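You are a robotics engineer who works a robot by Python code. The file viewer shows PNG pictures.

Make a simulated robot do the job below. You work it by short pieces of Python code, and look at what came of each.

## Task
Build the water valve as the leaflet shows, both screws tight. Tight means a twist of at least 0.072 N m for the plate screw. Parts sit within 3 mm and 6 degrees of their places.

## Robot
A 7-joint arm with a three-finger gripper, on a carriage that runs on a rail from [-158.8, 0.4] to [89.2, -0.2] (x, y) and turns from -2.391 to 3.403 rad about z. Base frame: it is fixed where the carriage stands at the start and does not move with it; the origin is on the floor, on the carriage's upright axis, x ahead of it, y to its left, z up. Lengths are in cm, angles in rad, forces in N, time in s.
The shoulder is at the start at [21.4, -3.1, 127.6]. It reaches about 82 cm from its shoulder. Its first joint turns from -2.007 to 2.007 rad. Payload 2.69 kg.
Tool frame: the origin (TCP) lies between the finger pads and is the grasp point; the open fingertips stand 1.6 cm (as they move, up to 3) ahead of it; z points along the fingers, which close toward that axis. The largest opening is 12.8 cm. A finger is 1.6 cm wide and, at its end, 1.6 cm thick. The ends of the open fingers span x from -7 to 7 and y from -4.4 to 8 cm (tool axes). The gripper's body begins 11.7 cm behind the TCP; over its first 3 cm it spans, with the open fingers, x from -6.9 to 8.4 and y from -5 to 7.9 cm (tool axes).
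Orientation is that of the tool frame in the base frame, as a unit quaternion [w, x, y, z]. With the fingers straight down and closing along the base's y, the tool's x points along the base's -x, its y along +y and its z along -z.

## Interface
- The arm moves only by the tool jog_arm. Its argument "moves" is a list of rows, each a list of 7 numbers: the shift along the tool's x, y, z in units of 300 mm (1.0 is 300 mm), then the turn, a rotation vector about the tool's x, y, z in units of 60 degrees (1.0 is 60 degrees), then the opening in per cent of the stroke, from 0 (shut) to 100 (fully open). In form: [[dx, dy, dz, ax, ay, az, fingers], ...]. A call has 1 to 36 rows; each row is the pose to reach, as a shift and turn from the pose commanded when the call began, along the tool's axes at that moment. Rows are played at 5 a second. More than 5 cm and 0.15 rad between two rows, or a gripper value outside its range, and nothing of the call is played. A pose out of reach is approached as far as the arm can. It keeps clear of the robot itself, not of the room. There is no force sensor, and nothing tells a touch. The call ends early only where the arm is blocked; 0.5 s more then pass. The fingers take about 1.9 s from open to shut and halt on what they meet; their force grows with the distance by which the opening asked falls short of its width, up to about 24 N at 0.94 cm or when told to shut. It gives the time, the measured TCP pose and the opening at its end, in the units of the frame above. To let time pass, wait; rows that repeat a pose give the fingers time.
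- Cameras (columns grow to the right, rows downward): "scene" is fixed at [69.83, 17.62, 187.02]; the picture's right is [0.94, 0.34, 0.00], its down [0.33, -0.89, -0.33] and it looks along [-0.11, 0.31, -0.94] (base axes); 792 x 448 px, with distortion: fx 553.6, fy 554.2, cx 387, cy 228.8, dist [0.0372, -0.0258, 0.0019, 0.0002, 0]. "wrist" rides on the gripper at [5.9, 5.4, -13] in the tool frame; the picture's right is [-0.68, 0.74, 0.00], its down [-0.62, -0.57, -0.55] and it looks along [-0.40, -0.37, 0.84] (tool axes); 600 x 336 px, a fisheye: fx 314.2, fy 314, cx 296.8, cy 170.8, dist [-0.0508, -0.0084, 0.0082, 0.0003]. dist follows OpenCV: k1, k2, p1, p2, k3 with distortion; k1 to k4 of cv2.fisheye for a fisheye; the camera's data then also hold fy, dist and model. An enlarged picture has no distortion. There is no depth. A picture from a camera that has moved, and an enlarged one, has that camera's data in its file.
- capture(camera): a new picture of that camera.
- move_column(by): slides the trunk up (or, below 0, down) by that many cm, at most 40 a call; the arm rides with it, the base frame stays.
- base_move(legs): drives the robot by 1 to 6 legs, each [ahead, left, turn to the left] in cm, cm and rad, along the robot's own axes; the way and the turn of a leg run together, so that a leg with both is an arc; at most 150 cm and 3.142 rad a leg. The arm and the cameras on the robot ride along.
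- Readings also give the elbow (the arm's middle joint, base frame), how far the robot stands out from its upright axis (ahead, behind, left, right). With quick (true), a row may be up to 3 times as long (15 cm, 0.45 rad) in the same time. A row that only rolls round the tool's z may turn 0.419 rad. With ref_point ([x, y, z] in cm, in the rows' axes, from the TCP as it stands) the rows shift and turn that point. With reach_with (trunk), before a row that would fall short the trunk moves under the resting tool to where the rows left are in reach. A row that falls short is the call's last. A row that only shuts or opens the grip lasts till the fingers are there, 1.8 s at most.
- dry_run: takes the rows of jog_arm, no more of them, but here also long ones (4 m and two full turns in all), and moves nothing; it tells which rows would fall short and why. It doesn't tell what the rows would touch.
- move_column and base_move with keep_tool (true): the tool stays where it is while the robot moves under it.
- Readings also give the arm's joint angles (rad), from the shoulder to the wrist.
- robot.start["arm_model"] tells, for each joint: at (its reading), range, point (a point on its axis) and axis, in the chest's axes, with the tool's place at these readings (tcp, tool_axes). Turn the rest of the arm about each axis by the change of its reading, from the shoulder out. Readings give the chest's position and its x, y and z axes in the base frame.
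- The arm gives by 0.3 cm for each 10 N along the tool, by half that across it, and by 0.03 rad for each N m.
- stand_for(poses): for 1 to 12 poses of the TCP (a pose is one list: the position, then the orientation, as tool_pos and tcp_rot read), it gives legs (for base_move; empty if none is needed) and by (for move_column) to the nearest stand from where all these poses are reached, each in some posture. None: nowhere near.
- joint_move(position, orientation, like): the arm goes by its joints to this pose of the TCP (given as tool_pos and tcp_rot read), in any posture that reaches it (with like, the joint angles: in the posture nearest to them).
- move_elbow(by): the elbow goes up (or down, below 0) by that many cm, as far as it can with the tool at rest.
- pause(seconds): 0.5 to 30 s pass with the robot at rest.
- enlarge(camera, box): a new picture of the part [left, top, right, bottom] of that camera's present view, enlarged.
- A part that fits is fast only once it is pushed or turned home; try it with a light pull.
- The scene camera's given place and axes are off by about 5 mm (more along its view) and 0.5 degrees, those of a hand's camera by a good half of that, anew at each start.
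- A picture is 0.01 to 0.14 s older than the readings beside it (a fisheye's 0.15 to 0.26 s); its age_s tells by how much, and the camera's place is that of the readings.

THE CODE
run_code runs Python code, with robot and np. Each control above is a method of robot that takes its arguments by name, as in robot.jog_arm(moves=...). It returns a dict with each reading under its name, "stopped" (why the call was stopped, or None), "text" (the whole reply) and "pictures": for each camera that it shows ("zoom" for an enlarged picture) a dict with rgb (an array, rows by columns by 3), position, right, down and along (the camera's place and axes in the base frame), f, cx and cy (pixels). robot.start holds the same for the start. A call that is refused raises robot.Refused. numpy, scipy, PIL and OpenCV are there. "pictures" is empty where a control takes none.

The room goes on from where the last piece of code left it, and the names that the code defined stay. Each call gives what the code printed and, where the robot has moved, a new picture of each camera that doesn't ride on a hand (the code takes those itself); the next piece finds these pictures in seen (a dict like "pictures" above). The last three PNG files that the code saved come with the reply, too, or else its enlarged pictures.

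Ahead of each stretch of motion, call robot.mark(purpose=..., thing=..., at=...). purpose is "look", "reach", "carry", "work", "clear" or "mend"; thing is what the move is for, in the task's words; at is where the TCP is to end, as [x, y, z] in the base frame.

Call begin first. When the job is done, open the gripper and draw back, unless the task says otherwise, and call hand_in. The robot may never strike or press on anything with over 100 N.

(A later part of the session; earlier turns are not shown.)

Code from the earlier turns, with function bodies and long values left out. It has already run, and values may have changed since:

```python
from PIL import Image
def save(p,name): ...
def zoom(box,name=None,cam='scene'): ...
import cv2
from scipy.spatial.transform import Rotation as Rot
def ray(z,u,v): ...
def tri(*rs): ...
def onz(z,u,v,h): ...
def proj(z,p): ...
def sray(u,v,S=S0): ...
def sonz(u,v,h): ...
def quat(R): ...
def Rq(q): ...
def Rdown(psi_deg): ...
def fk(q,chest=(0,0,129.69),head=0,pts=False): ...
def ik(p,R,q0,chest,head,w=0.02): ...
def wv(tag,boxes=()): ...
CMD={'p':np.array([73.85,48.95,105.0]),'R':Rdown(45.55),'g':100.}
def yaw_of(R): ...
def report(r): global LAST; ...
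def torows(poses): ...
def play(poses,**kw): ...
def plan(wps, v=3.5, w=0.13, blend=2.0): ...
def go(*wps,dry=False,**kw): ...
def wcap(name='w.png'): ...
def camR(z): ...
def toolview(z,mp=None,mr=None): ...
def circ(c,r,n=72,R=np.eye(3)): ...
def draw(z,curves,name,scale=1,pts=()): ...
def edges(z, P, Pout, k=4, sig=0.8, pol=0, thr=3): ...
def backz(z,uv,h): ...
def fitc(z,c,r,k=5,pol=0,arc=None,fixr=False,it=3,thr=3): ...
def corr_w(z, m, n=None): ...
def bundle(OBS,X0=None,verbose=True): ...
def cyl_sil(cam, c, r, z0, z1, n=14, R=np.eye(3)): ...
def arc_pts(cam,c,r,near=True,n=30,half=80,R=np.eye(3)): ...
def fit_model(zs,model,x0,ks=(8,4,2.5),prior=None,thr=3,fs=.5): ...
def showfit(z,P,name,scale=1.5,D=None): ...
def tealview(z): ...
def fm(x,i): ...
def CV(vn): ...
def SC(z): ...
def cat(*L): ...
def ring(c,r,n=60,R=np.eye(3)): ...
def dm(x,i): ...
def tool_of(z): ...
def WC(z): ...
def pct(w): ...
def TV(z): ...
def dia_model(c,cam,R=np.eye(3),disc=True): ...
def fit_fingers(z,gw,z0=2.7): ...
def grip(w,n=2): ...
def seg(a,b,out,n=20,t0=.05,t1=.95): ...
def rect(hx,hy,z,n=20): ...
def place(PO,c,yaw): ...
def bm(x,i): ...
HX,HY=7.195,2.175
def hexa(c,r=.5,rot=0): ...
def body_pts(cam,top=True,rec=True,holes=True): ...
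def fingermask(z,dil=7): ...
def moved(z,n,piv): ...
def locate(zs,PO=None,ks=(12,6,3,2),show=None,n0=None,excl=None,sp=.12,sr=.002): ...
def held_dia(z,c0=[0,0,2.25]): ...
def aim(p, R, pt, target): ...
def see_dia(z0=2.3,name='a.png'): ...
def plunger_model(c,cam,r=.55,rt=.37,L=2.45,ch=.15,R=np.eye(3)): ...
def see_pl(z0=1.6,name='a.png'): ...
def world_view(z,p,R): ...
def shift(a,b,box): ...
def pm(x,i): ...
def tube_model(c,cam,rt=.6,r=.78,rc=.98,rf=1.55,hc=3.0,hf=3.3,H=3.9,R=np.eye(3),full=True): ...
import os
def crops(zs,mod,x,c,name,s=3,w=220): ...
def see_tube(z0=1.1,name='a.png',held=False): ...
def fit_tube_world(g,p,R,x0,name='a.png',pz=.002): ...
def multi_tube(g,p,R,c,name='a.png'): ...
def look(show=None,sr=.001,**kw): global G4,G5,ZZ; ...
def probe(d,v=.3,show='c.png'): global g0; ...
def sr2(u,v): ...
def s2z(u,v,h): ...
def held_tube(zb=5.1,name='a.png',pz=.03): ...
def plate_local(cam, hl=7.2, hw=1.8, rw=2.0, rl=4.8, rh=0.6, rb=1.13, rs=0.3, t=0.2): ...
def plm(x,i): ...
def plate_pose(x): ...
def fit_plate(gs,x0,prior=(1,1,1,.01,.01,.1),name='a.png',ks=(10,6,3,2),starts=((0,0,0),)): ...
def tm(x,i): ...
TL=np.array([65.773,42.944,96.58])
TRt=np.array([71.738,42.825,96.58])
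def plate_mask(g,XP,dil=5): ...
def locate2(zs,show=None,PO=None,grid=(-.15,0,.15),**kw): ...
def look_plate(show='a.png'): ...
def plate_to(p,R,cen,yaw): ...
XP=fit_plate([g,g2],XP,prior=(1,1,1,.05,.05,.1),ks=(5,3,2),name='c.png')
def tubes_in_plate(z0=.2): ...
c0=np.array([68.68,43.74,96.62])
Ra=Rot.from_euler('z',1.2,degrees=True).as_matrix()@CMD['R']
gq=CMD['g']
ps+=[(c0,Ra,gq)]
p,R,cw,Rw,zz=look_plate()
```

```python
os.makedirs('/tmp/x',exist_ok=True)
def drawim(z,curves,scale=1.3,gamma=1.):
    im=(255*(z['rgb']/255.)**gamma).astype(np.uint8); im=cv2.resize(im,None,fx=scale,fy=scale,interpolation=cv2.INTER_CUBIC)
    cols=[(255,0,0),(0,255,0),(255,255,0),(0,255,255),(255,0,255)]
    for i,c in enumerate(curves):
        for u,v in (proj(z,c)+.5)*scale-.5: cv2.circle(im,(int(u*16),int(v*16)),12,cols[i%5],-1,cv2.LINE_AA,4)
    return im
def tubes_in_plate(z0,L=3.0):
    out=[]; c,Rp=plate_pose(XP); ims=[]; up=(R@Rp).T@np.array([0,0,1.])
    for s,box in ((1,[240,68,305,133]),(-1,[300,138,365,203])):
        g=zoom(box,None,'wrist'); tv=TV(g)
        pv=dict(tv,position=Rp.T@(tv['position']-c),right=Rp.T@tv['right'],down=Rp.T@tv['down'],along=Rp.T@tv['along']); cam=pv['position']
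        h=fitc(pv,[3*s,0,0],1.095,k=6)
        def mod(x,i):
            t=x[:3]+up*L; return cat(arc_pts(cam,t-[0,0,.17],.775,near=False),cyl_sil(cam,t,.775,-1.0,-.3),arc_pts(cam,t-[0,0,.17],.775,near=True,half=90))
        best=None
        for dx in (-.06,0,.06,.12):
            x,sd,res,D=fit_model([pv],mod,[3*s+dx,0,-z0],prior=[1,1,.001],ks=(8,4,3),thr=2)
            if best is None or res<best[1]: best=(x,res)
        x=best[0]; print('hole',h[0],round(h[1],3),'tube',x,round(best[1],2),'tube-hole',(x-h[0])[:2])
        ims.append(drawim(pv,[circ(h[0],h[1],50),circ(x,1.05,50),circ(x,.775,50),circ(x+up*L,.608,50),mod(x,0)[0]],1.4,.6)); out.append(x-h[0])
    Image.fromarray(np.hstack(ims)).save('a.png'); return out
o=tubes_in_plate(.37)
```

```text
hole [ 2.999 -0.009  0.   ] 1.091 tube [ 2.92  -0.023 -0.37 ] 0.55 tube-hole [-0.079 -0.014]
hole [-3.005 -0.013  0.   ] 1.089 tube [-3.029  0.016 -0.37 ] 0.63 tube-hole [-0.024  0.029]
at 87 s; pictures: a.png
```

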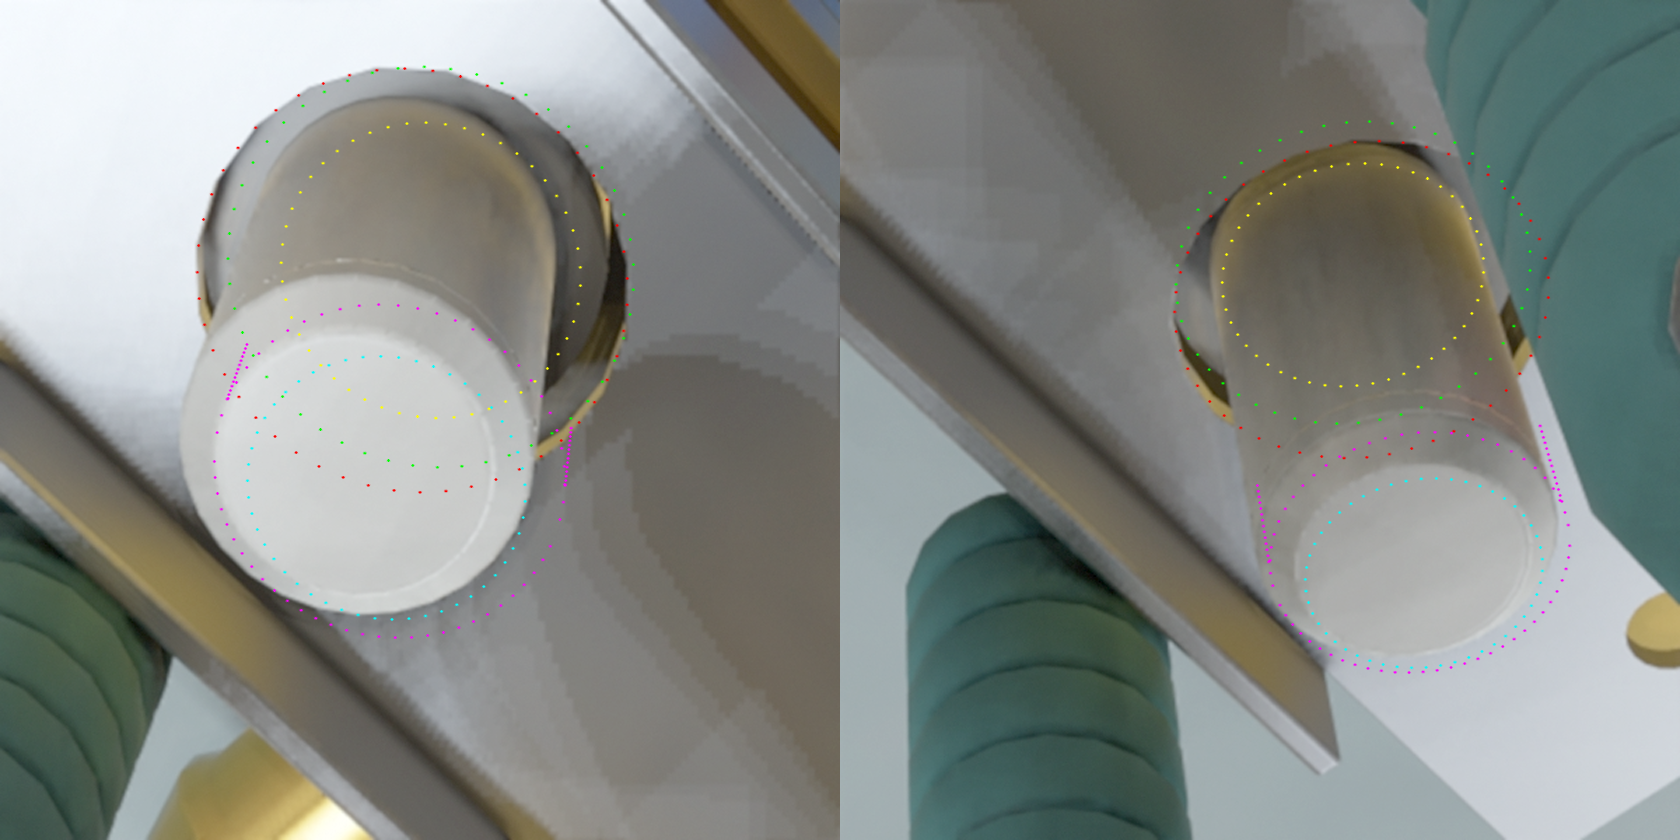

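```python
def tubes_in_plate(z0,L=3.0):
    out=[]; c,Rp=plate_pose(XP); ims=[]; up=(R@Rp).T@np.array([0,0,1.])
    for s,box in ((1,[240,68,305,133]),(-1,[300,138,365,203])):
        g=zoom(box,None,'wrist'); tv=TV(g)
        pv=dict(tv,position=Rp.T@(tv['position']-c),right=Rp.T@tv['right'],down=Rp.T@tv['down'],along=Rp.T@tv['along']); cam=pv['position']
        h=fitc(pv,[3*s,0,0],1.095,k=6)
        def mod(x,i):
            t=x[:3]+up*L; return cat(arc_pts(cam,t-[0,0,.17],.775,near=False),cyl_sil(cam,t,.775,-1.8,-.3),arc_pts(cam,t-[0,0,.17],.775,near=True,half=90),ring(t,.608,30))
        best=None
        for dx in (-.12,-.04,.04,.12,.2):
          for dy in (-.08,0,.08):
            x,sd,res,D=fit_model([pv],mod,[3*s+dx,dy,-z0],prior=[1,1,.0001],ks=(8,4,3),thr=2)
            uv,ok,n=D[0]; e=((proj(pv,mod(x,0)[0])-uv)*n).sum(1); sc=int((ok&(abs(e)<1.5)).sum())
            if best is None or sc>best[1]: best=(x,sc)
        x=best[0]; print('hole',h[0],round(h[1],3),'tube',x,best[1],'tube-hole',(x-h[0])[:2])
        ims.append(drawim(pv,[circ(h[0],h[1],50),circ(x,1.05,50),circ(x,.775,50),circ(x+up*L,.608,50),mod(x,0)[0]],1.4,.6)); out.append(x-h[0])
    Image.fromarray(np.hstack(ims)).save('a.png'); return out
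o=tubes_in_plate(.37)
```

```text
hole [ 2.999 -0.008  0.   ] 1.091 tube [ 3.11  0.   -0.37] 92 tube-hole [0.111 0.009]
hole [-3.007 -0.01   0.   ] 1.091 tube [-2.907  0.011 -0.37 ] 87 tube-hole [0.1   0.021]
at 87 s; pictures: a.png
```

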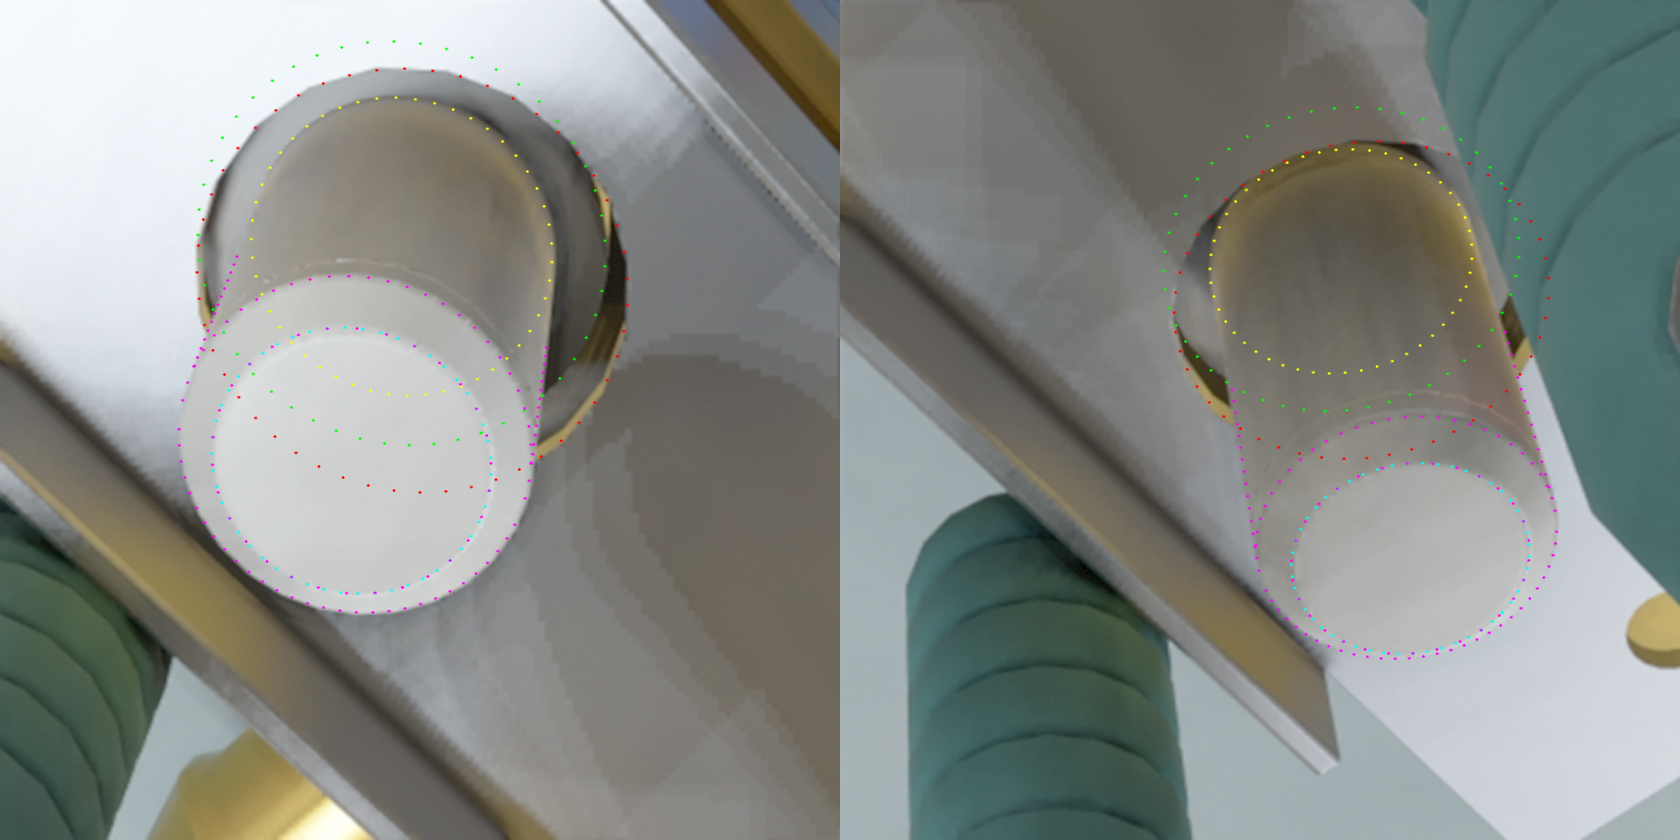

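```python
robot.mark(purpose='carry',thing='plate',at=[68.8,43.75,95.95])
r=go(dict(p=CMD['p']+[.12,.01,-.1],n=1),blend=.3)
o=tubes_in_plate(.27)
```

```text
t 87.3 pos [68.72 43.85 96.56] meas-cmd [-0.08  0.1   0.04] rot [ 0.002  0.002 -0.002] yaw 179.9 gw 5.87 q [ 0.43 -1.    0.44  1.89 -0.25  0.94 -2.02]  
hole [ 2.998 -0.006  0.   ] 1.092 tube [ 2.903 -0.012 -0.27 ] 102 tube-hole [-0.095 -0.006]
hole [-2.987 -0.015  0.   ] 1.073 tube [-3.065 -0.01  -0.27 ] 76 tube-hole [-0.077  0.005]
at 87 s; pictures: scene, a.png
```

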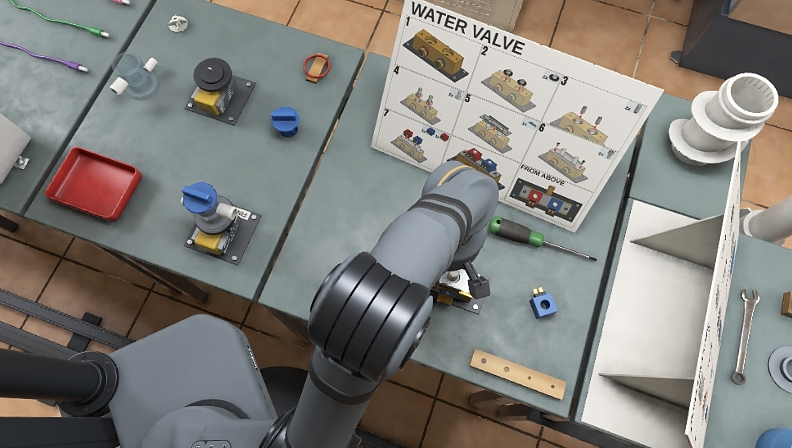

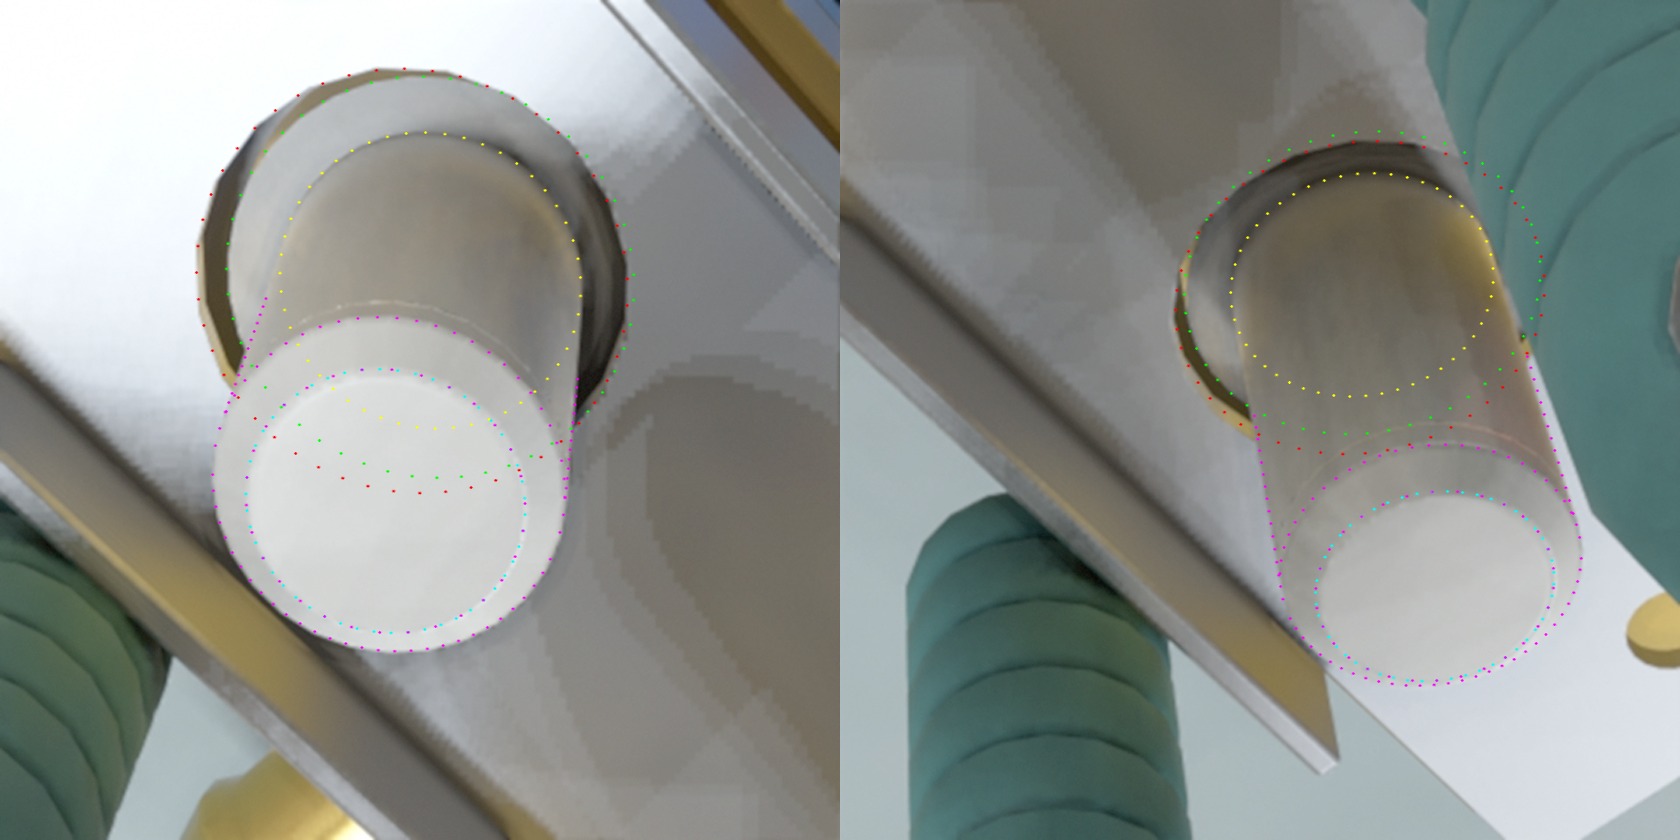

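```python
r=go(dict(p=CMD['p']+[-.05,0,-.03],n=1),blend=.3)
o=tubes_in_plate(.24)
```

```text
t 88.0 pos [68.6  43.73 96.5 ] meas-cmd [-0.15 -0.02  0.01] rot [ 0.002 -0.    -0.002] yaw 179.9 gw 5.87 q [ 0.44 -1.01  0.44  1.9  -0.25  0.94 -2.01]  
hole [ 2.994 -0.004  0.   ] 1.096 tube [ 2.858  0.029 -0.24 ] 85 tube-hole [-0.135  0.033]
hole [-3.006 -0.01   0.   ] 1.09 tube [-3.094  0.123 -0.24 ] 79 tube-hole [-0.088  0.133]
at 88 s; pictures: scene, a.png
```

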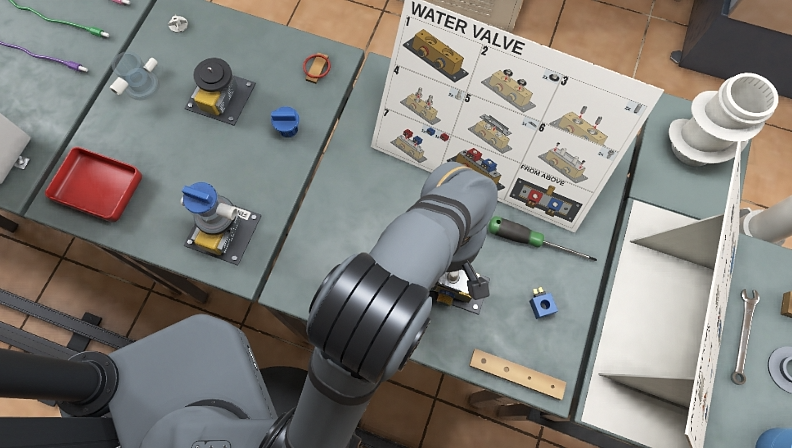

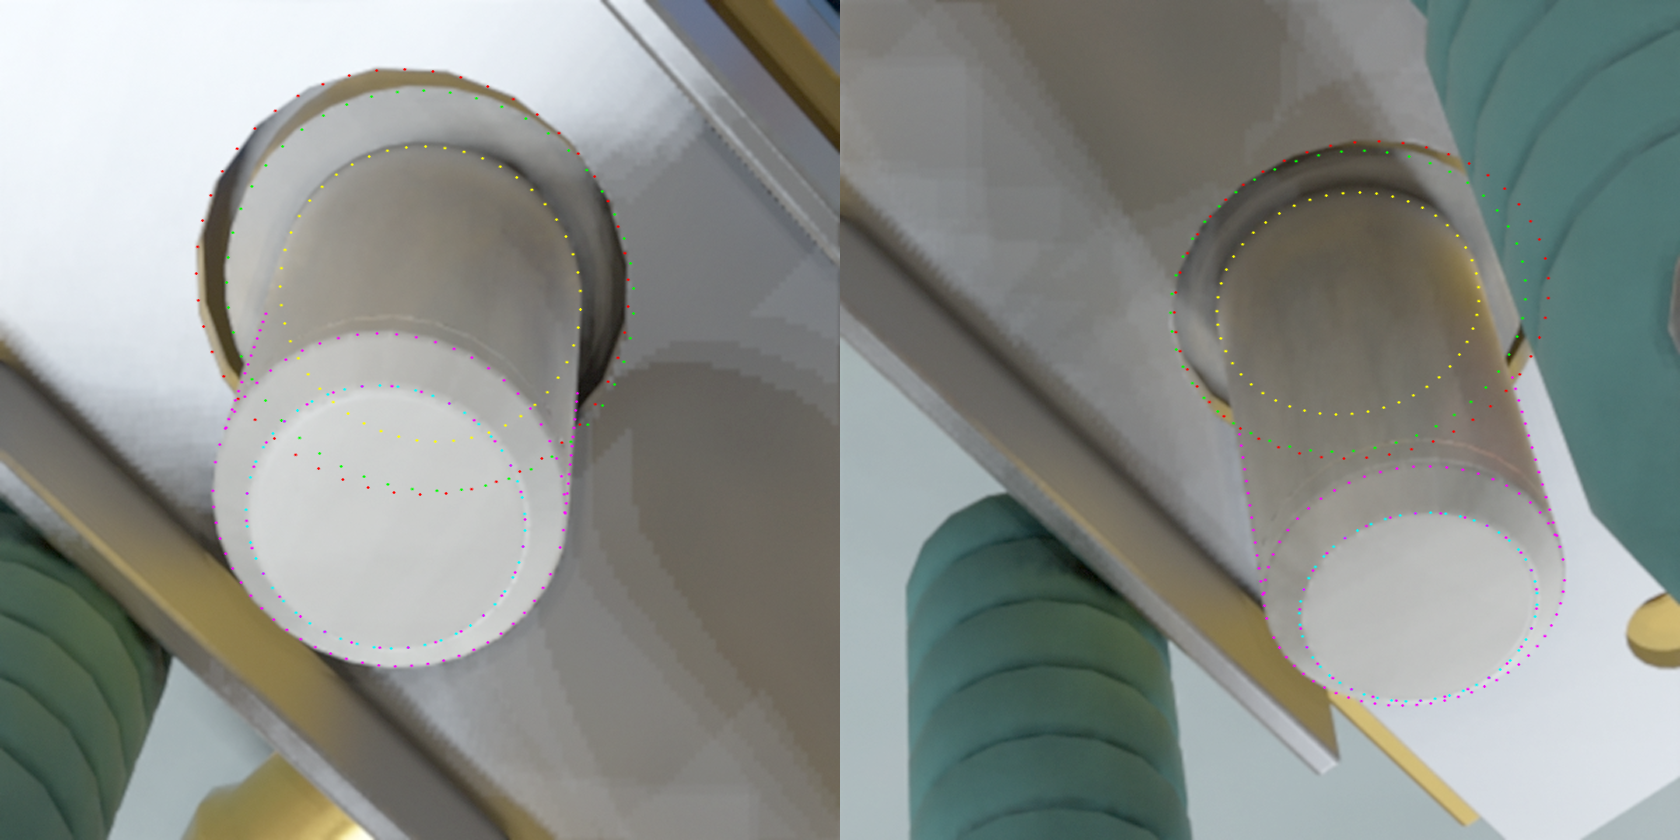

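```python
robot.mark(purpose='work',thing='plate',at=[68.7,43.7,95.95])
cP=plate_pose(XP)[0]+[0,0,.15]   # underside centre, tool frame
RFLAT=Rot.from_euler('z',-.3,degrees=True).as_matrix()@CMD['R']
C0=CMD['p']+CMD['R']@cP+[-.09,.05,0]   # commanded underside centre when aligned, 0.09 above the collars
def plate_cmd(d,th):
    Rn=Rot.from_euler('x',th).as_matrix()@RFLAT; return (C0+np.array(d)-Rn@cP,Rn,CMD['g'])
r=play([plate_cmd([0,-.03*k,.03*k],.11*k/4) for k in (1,2,3,4)]+[plate_cmd([0,-.15,.03],.11)])
p,R=tool_of(zoom([247,90,347,190],None,'wrist'))
o=tubes_in_plate(.27)
```

```text
t 89.5 pos [68.55 43.37 96.62] meas-cmd [-0.11  0.03  0.02] rot [-0.002 -0.    -0.   ] yaw 179.7 gw 5.87 q [ 0.51 -1.08  0.38  2.01 -0.16  0.75 -1.99]  
hole [ 2.997 -0.007  0.   ] 1.092 tube [ 2.945  0.048 -0.27 ] 61 tube-hole [-0.052  0.056]
hole [-3.011 -0.009  0.   ] 1.096 tube [-3.06   0.059 -0.27 ] 47 tube-hole [-0.048  0.068]
at 89 s; pictures: scene, a.png
```

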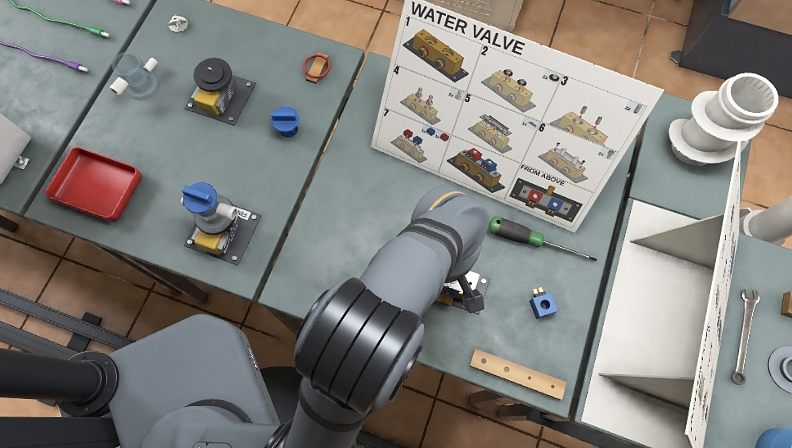

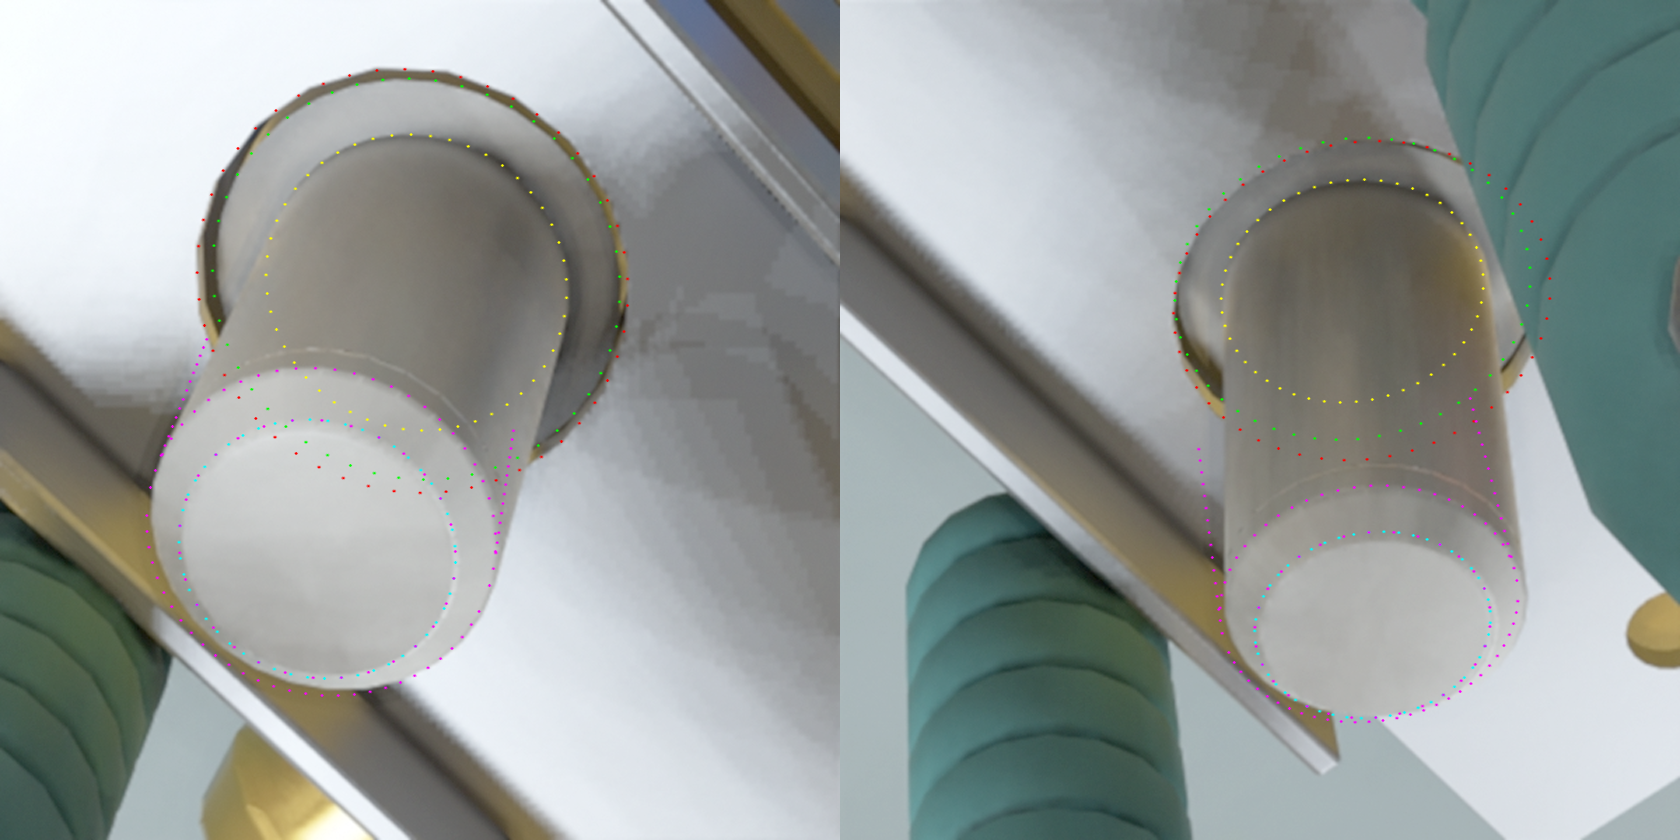

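```python
r=play([plate_cmd([-.02,-.15,-.05],.11),plate_cmd([-.03,-.15,-.15],.11),plate_cmd([-.03,-.08,-.2],.11),plate_cmd([-.03,0,-.26],.10),plate_cmd([-.03,.03,-.32],.085),plate_cmd([-.03,0,-.37],.07)])
p,R=tool_of(zoom([247,90,347,190],None,'wrist'))
o=tubes_in_plate(-.1)
```

```text
t 91.1 pos [68.7  43.75 96.27] meas-cmd [0.07 0.15 0.09] rot [-0.006 -0.    -0.   ] yaw 179.7 gw 5.87 q [ 0.48 -1.05  0.41  1.96 -0.19  0.82 -1.99]  
hole [ 2.996 -0.005  0.   ] 1.093 tube [3.009 0.077 0.1  ] 70 tube-hole [0.013 0.082]
hole [-3.009 -0.015  0.   ] 1.094 tube [-3.022  0.046  0.1  ] 59 tube-hole [-0.013  0.061]
at 91 s; pictures: scene, a.png
```

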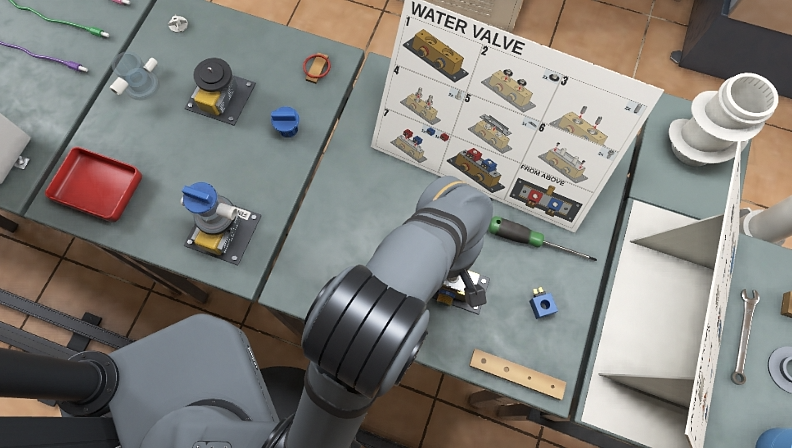

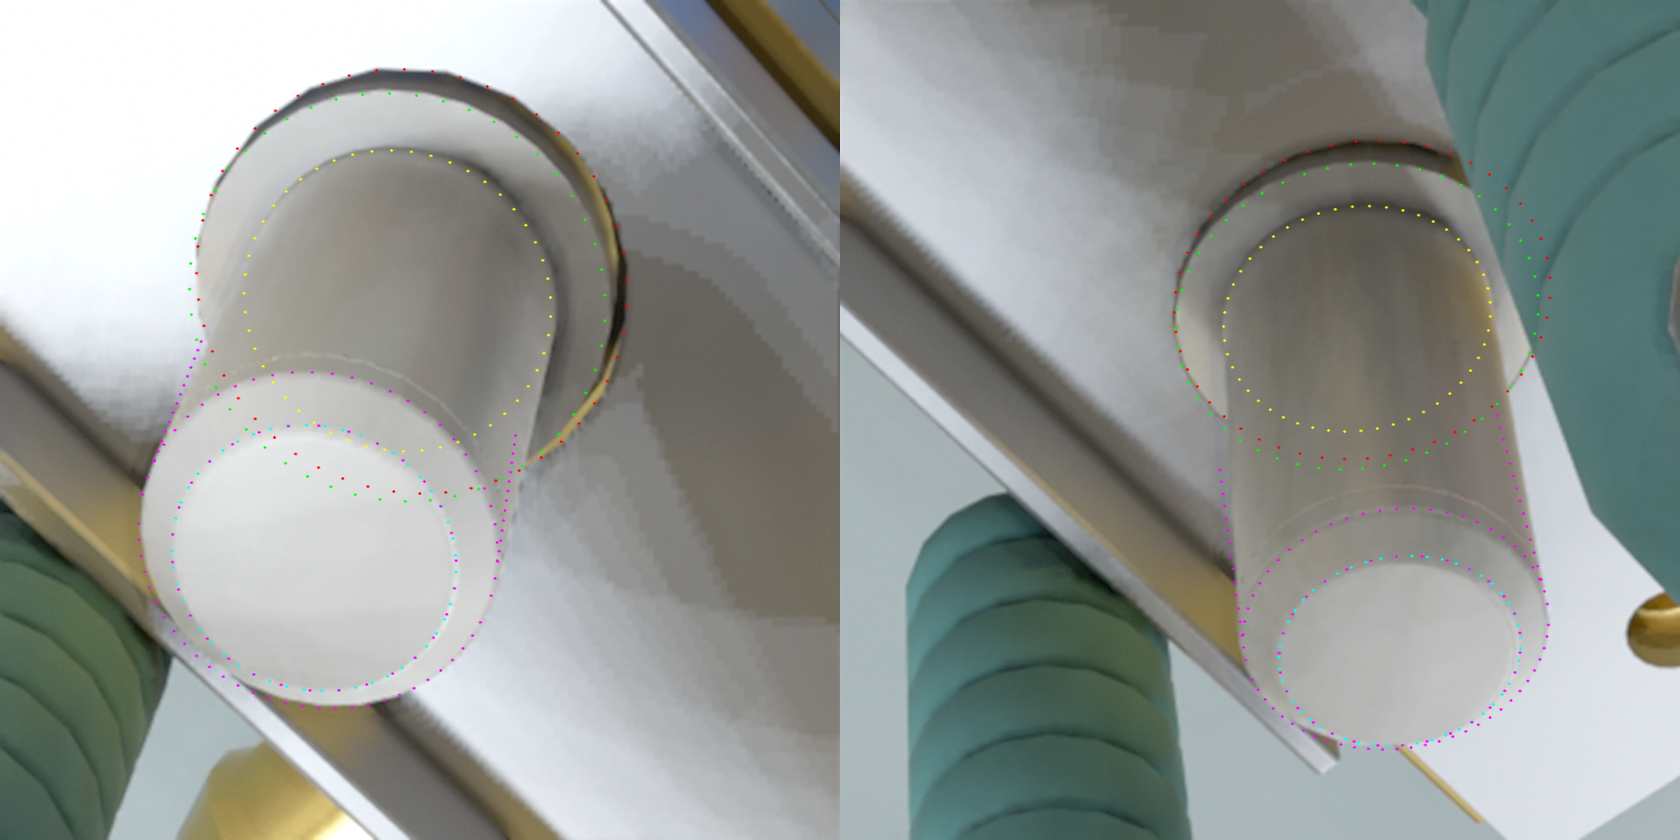

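```python
r=play([plate_cmd([-.03,0,-.40],.05),plate_cmd([-.02,-.02,-.45],.03),plate_cmd([-.01,-.04,-.5],.013),plate_cmd([-.01,-.04,-.56],.013)])
p,R,cw,Rw,zz=look_plate()
g=zoom([195,15,265,85],'c.png','wrist')
```

```text
t 92.0 pos [68.64 43.8  96.04] meas-cmd [-0.01  0.08  0.1 ] rot [-0.001 -0.002 -0.002] yaw 179.5 gw 5.87 q [ 0.44 -1.01  0.44  1.92 -0.24  0.9  -2.  ]  
locate n [-0.194 -0.222 -0.052  0.003 -0.    -0.001] inliers 269 / 275 tcp [68.654 43.781 95.944] tcp-cmd [-0.    0.06  0.  ] tilt [ 0.004 -0.001 -0.003]
plate centre [68.716 42.918 93.274] yaw -0.41 normal [-0.001 -0.001  1.   ] holes [71.716 42.897 93.277] [65.716 42.94  93.271]
at 92 s; pictures: scene, b.png, a.png, c.png
```

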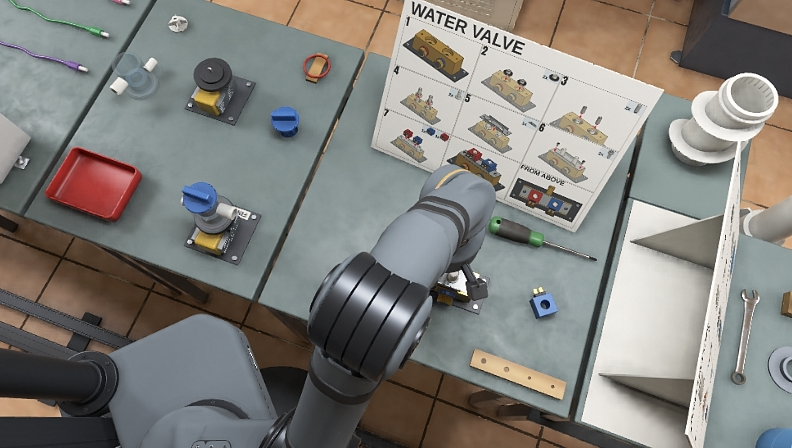

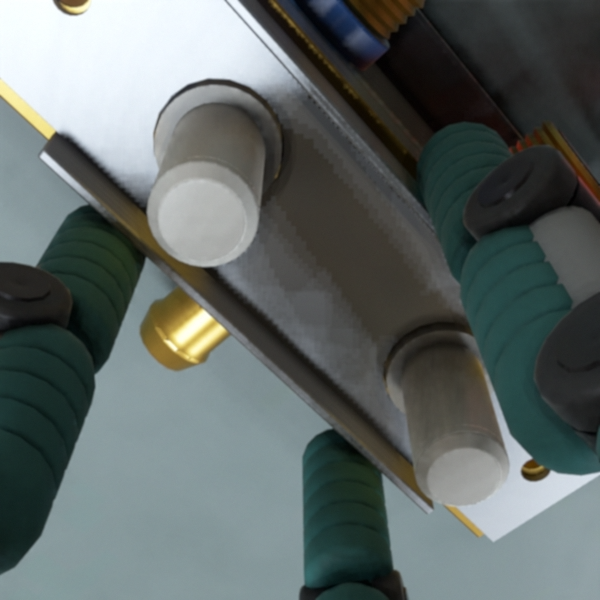

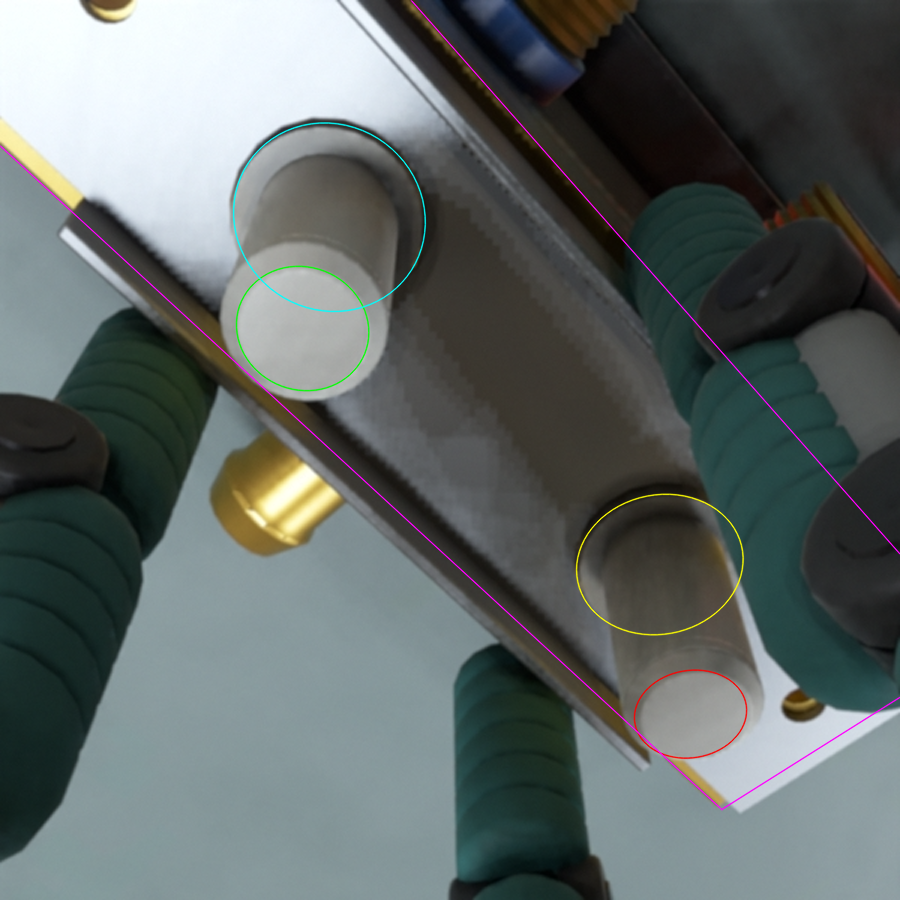

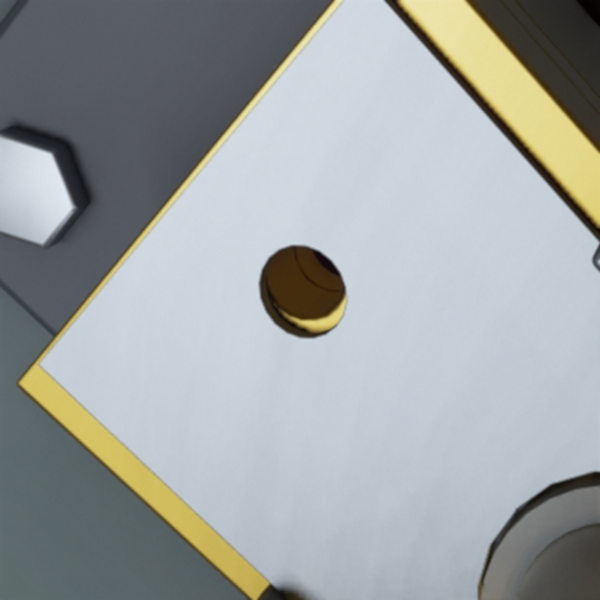

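```python
def holes_check():
    out=[]; c,Rp=plate_pose(XP); ims=[]
    for s,box in ((1,[210,30,250,70]),(-1,[345,170,385,210])):
        g=zoom(box,None,'wrist'); tv=TV(g)
        pv=dict(tv,position=Rp.T@(tv['position']-c),right=Rp.T@tv['right'],down=Rp.T@tv['down'],along=Rp.T@tv['along'])
        h=fitc(pv,[6.2*s,0,0],.305,k=8)[0]
        ims.append(drawim(pv,[circ(h,.305,40),circ(h-[0,0,.15],.295,40)],1.2,.7))
    Image.fromarray(np.hstack(ims)).save('c.png')
RFLAT=Rot.from_euler('z',.45,degrees=True).as_matrix()@RFLAT
r=play([plate_cmd([.03,-.07,-.53],.013),plate_cmd([.07,-.11,-.53],.013)])
p,R,cw,Rw,zz=look_plate(); holes_check()
```

```text
t 92.5 pos [68.63 43.75 96.04] meas-cmd [-0.1   0.1   0.07] rot [-0.001 -0.002 -0.002] yaw 180.0 gw 5.87 q [ 0.44 -1.02  0.44  1.92 -0.24  0.9  -2.01]  
locate n [-0.129 -0.213  0.025  0.002 -0.003 -0.001] inliers 247 / 249 tcp [68.67  43.719 96.005] tcp-cmd [-0.06  0.07  0.03] tilt [ 0.003 -0.006  0.   ]
plate centre [68.755 42.852 93.336] yaw 0.20 normal [-0.006 -0.     1.   ] holes [71.755 42.863 93.354] [65.755 42.842 93.318]
at 93 s; pictures: scene, b.png, a.png, c.png
```

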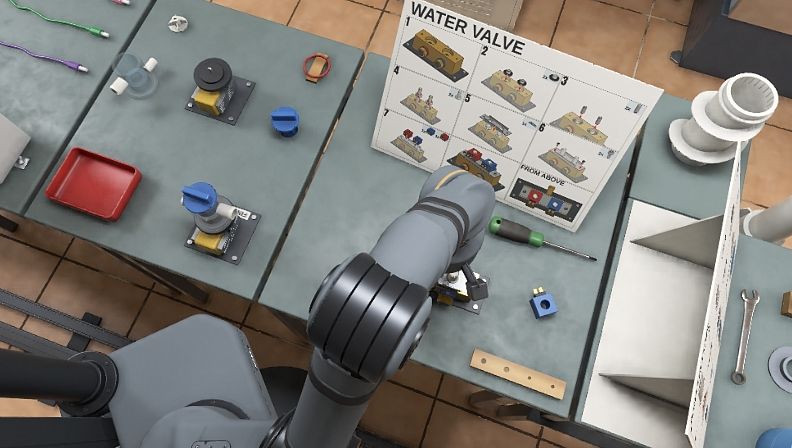

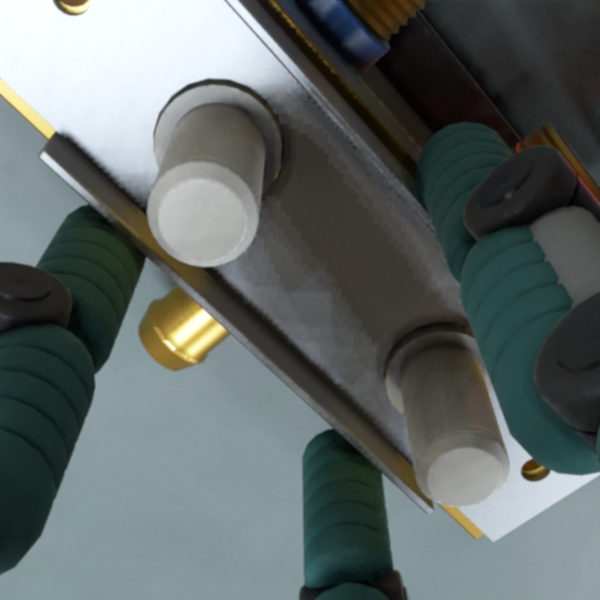

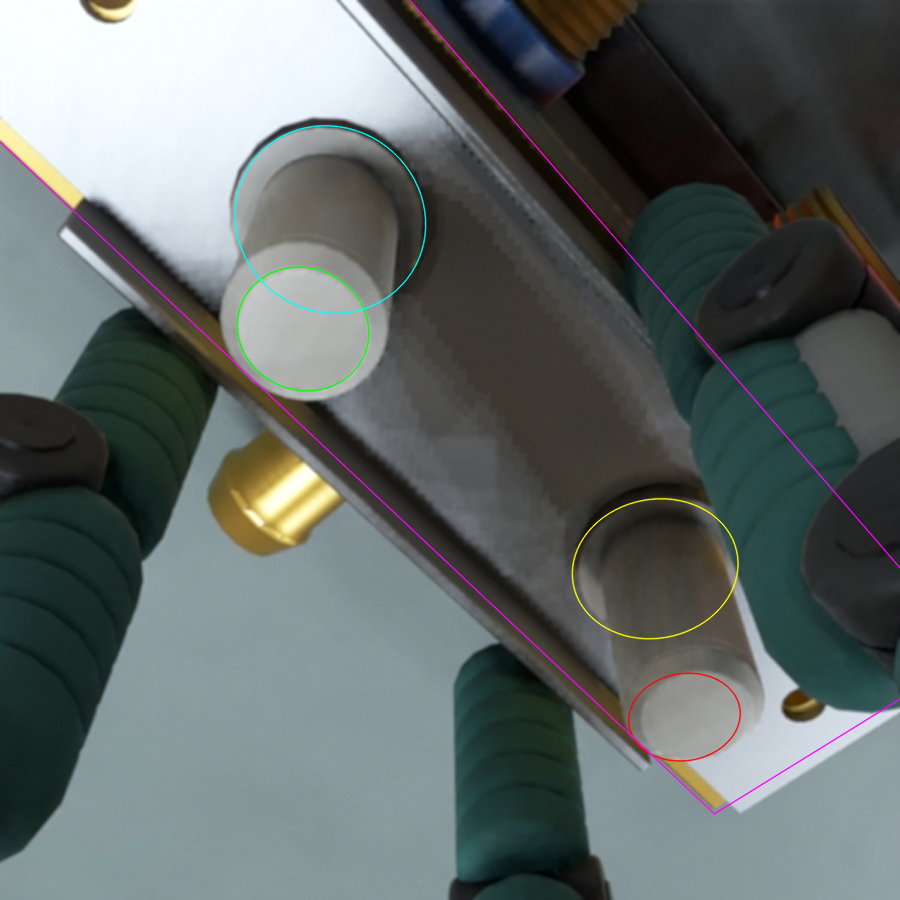

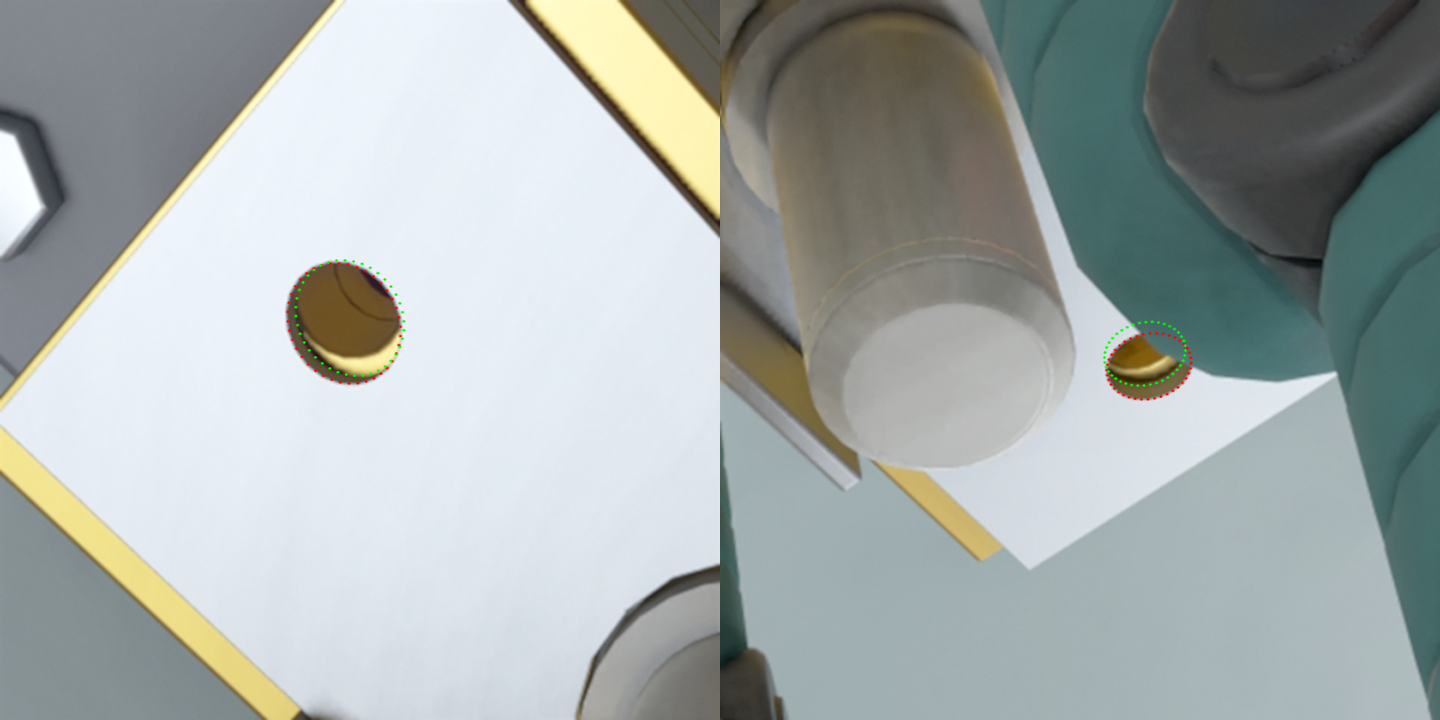

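```python
def body_in_plate(gap=.15,x0=(.08,0,0)):
    c,Rp=plate_pose(XP); pvs=[]
    for box in ([185,5,275,95],[325,175,385,235],[215,55,315,155]):
        g=zoom(box,None,'wrist'); tv=TV(g)
        pvs.append(dict(tv,position=Rp.T@(tv['position']-c),right=Rp.T@tv['right'],down=Rp.T@tv['down'],along=Rp.T@tv['along']))
    def mod(x,i):
        L=[seg([HX,-HY,0],[HX,HY,0],[1,0,0],30),seg([5.2,HY,0],[HX,HY,0],[0,1,0],16),seg([1,-HY,0],[HX,-HY,0],[0,-1,0],24),seg([-HX,HY,0],[-5.8,HY,0],[0,1,0],20)]
        return place(cat(*L),np.array([x[0],x[1],-gap]),x[2])
    def modp(x,i):
        L=[seg([7.2,-1.82,0],[7.2,1.82,0],[1,0,0],30),seg([5.2,1.82,0],[7.2,1.82,0],[0,1,0],16),seg([5.2,-1.82,0],[7.2,-1.82,0],[0,-1,0],16),seg([-7.2,1.82,0],[-5.8,1.82,0],[0,1,0],20),seg([-7.2,-1,0],[-7.2,1.82,0],[-1,0,0],20),ring([6.2,0,0],.305,20),ring([-6.2,0,0],.305,20)]
        return place(cat(*L),np.array([x[0],x[1],0]),x[2])
    xp,_,resp,_=fit_model(pvs,modp,[0,0,0],ks=(4,3,2))
    best=None
    for dx in (-.06,0,.06):
      for dy in (-.08,0,.08):
        x,sd,res,D=fit_model(pvs,mod,np.array(x0)+[dx,dy,0],ks=(6,4,2.5)); sc=0
        for i,pv in enumerate(pvs):
            uv,ok,n=D[i]; e=((proj(pv,mod(x,i)[0])-uv)*n).sum(1); sc+=int((ok&(abs(e)<1)).sum())
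        if best is None or sc>best[1]: best=(x,sc)
    x=best[0]; print('plate',xp,'body',best,'needed move',(x-xp)[:2],'turn deg',np.degrees(x[2]-xp[2]))
    Image.fromarray(np.hstack([drawim(pv,[mod(x,0)[0],modp(xp,0)[0]],1.2) for pv in pvs[:2]])).save('a.png'); return x-xp
d=body_in_plate()
```

```text
numpy/_core/fromnumeric.py:3860: RuntimeWarning: Mean of empty slice.
  return _methods._mean(a, axis=axis, dtype=dtype,
numpy/_core/_methods.py:144: RuntimeWarning: invalid value encountered in scalar divide
  ret = ret.dtype.type(ret / rcount)
plate [-0.018 -0.002 -0.001] body (array([ 0.038, -0.075, -0.004]), 66) needed move [ 0.056 -0.073] turn deg -0.20009489590719803
at 93 s; pictures: a.png
```

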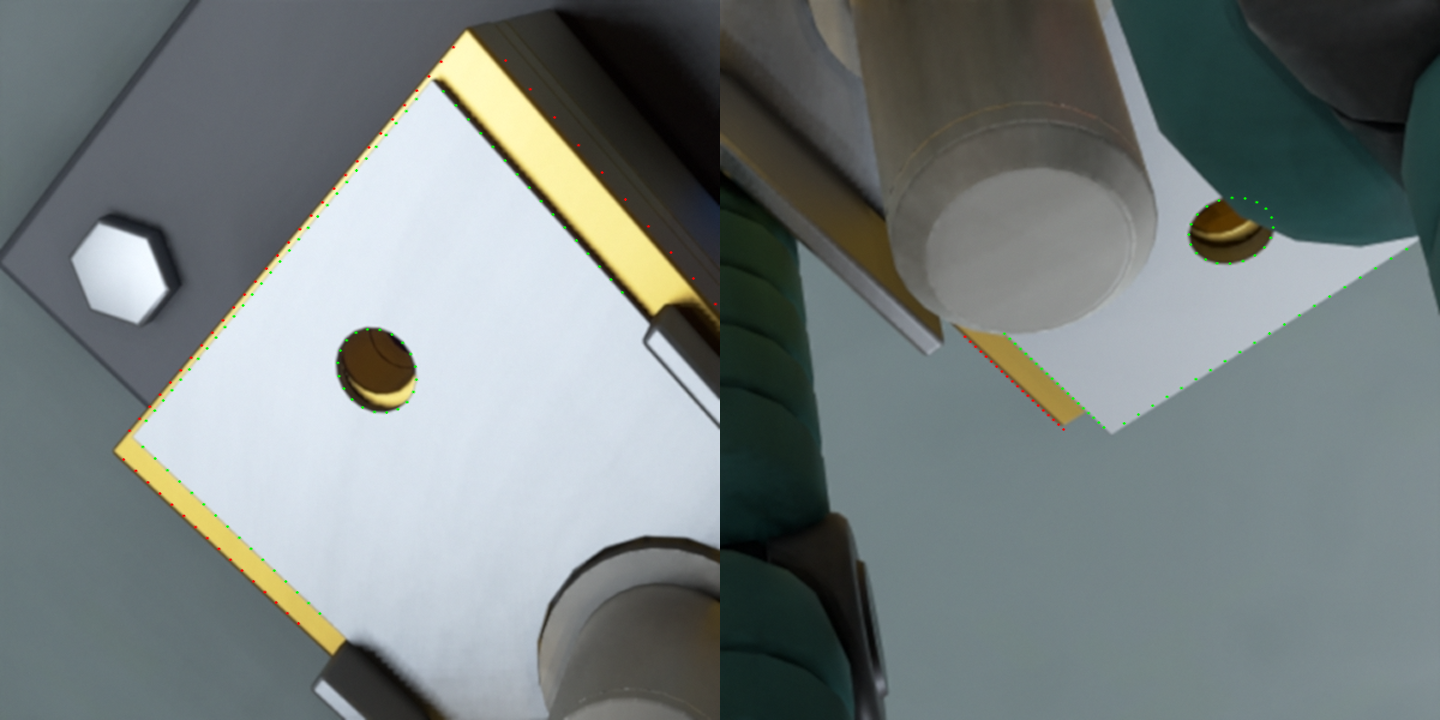

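```python
gA=zoom([185,5,275,95],None,'wrist')
r=play([plate_cmd([.13,-.11,-.56],.013),plate_cmd([.13,-.11,-.72],.013)])
gB=zoom([185,5,275,95],None,'wrist'); print('bolt',shift(gA,gB,(50,170,160,280)),'corner',shift(gA,gB,(375,10,420,50)))
d=body_in_plate(); holes_check()
```

```text
t 93.1 pos [68.83 43.72 96.08] meas-cmd [0.04 0.07 0.3 ] rot [-0.003 -0.004 -0.002] yaw 180.0 gw 5.87 q [ 0.44 -1.01  0.44  1.92 -0.24  0.9  -2.01]  
bolt (array([2.52, 8.32]), 0.998) corner (array([ 3.3 , 12.71]), 0.998)
plate [-0.014 -0.002 -0.001] body (array([ 0.004,  0.027, -0.002]), 60) needed move [0.018 0.028] turn deg -0.05620593432710098
at 93 s; pictures: scene, a.png, c.png
```

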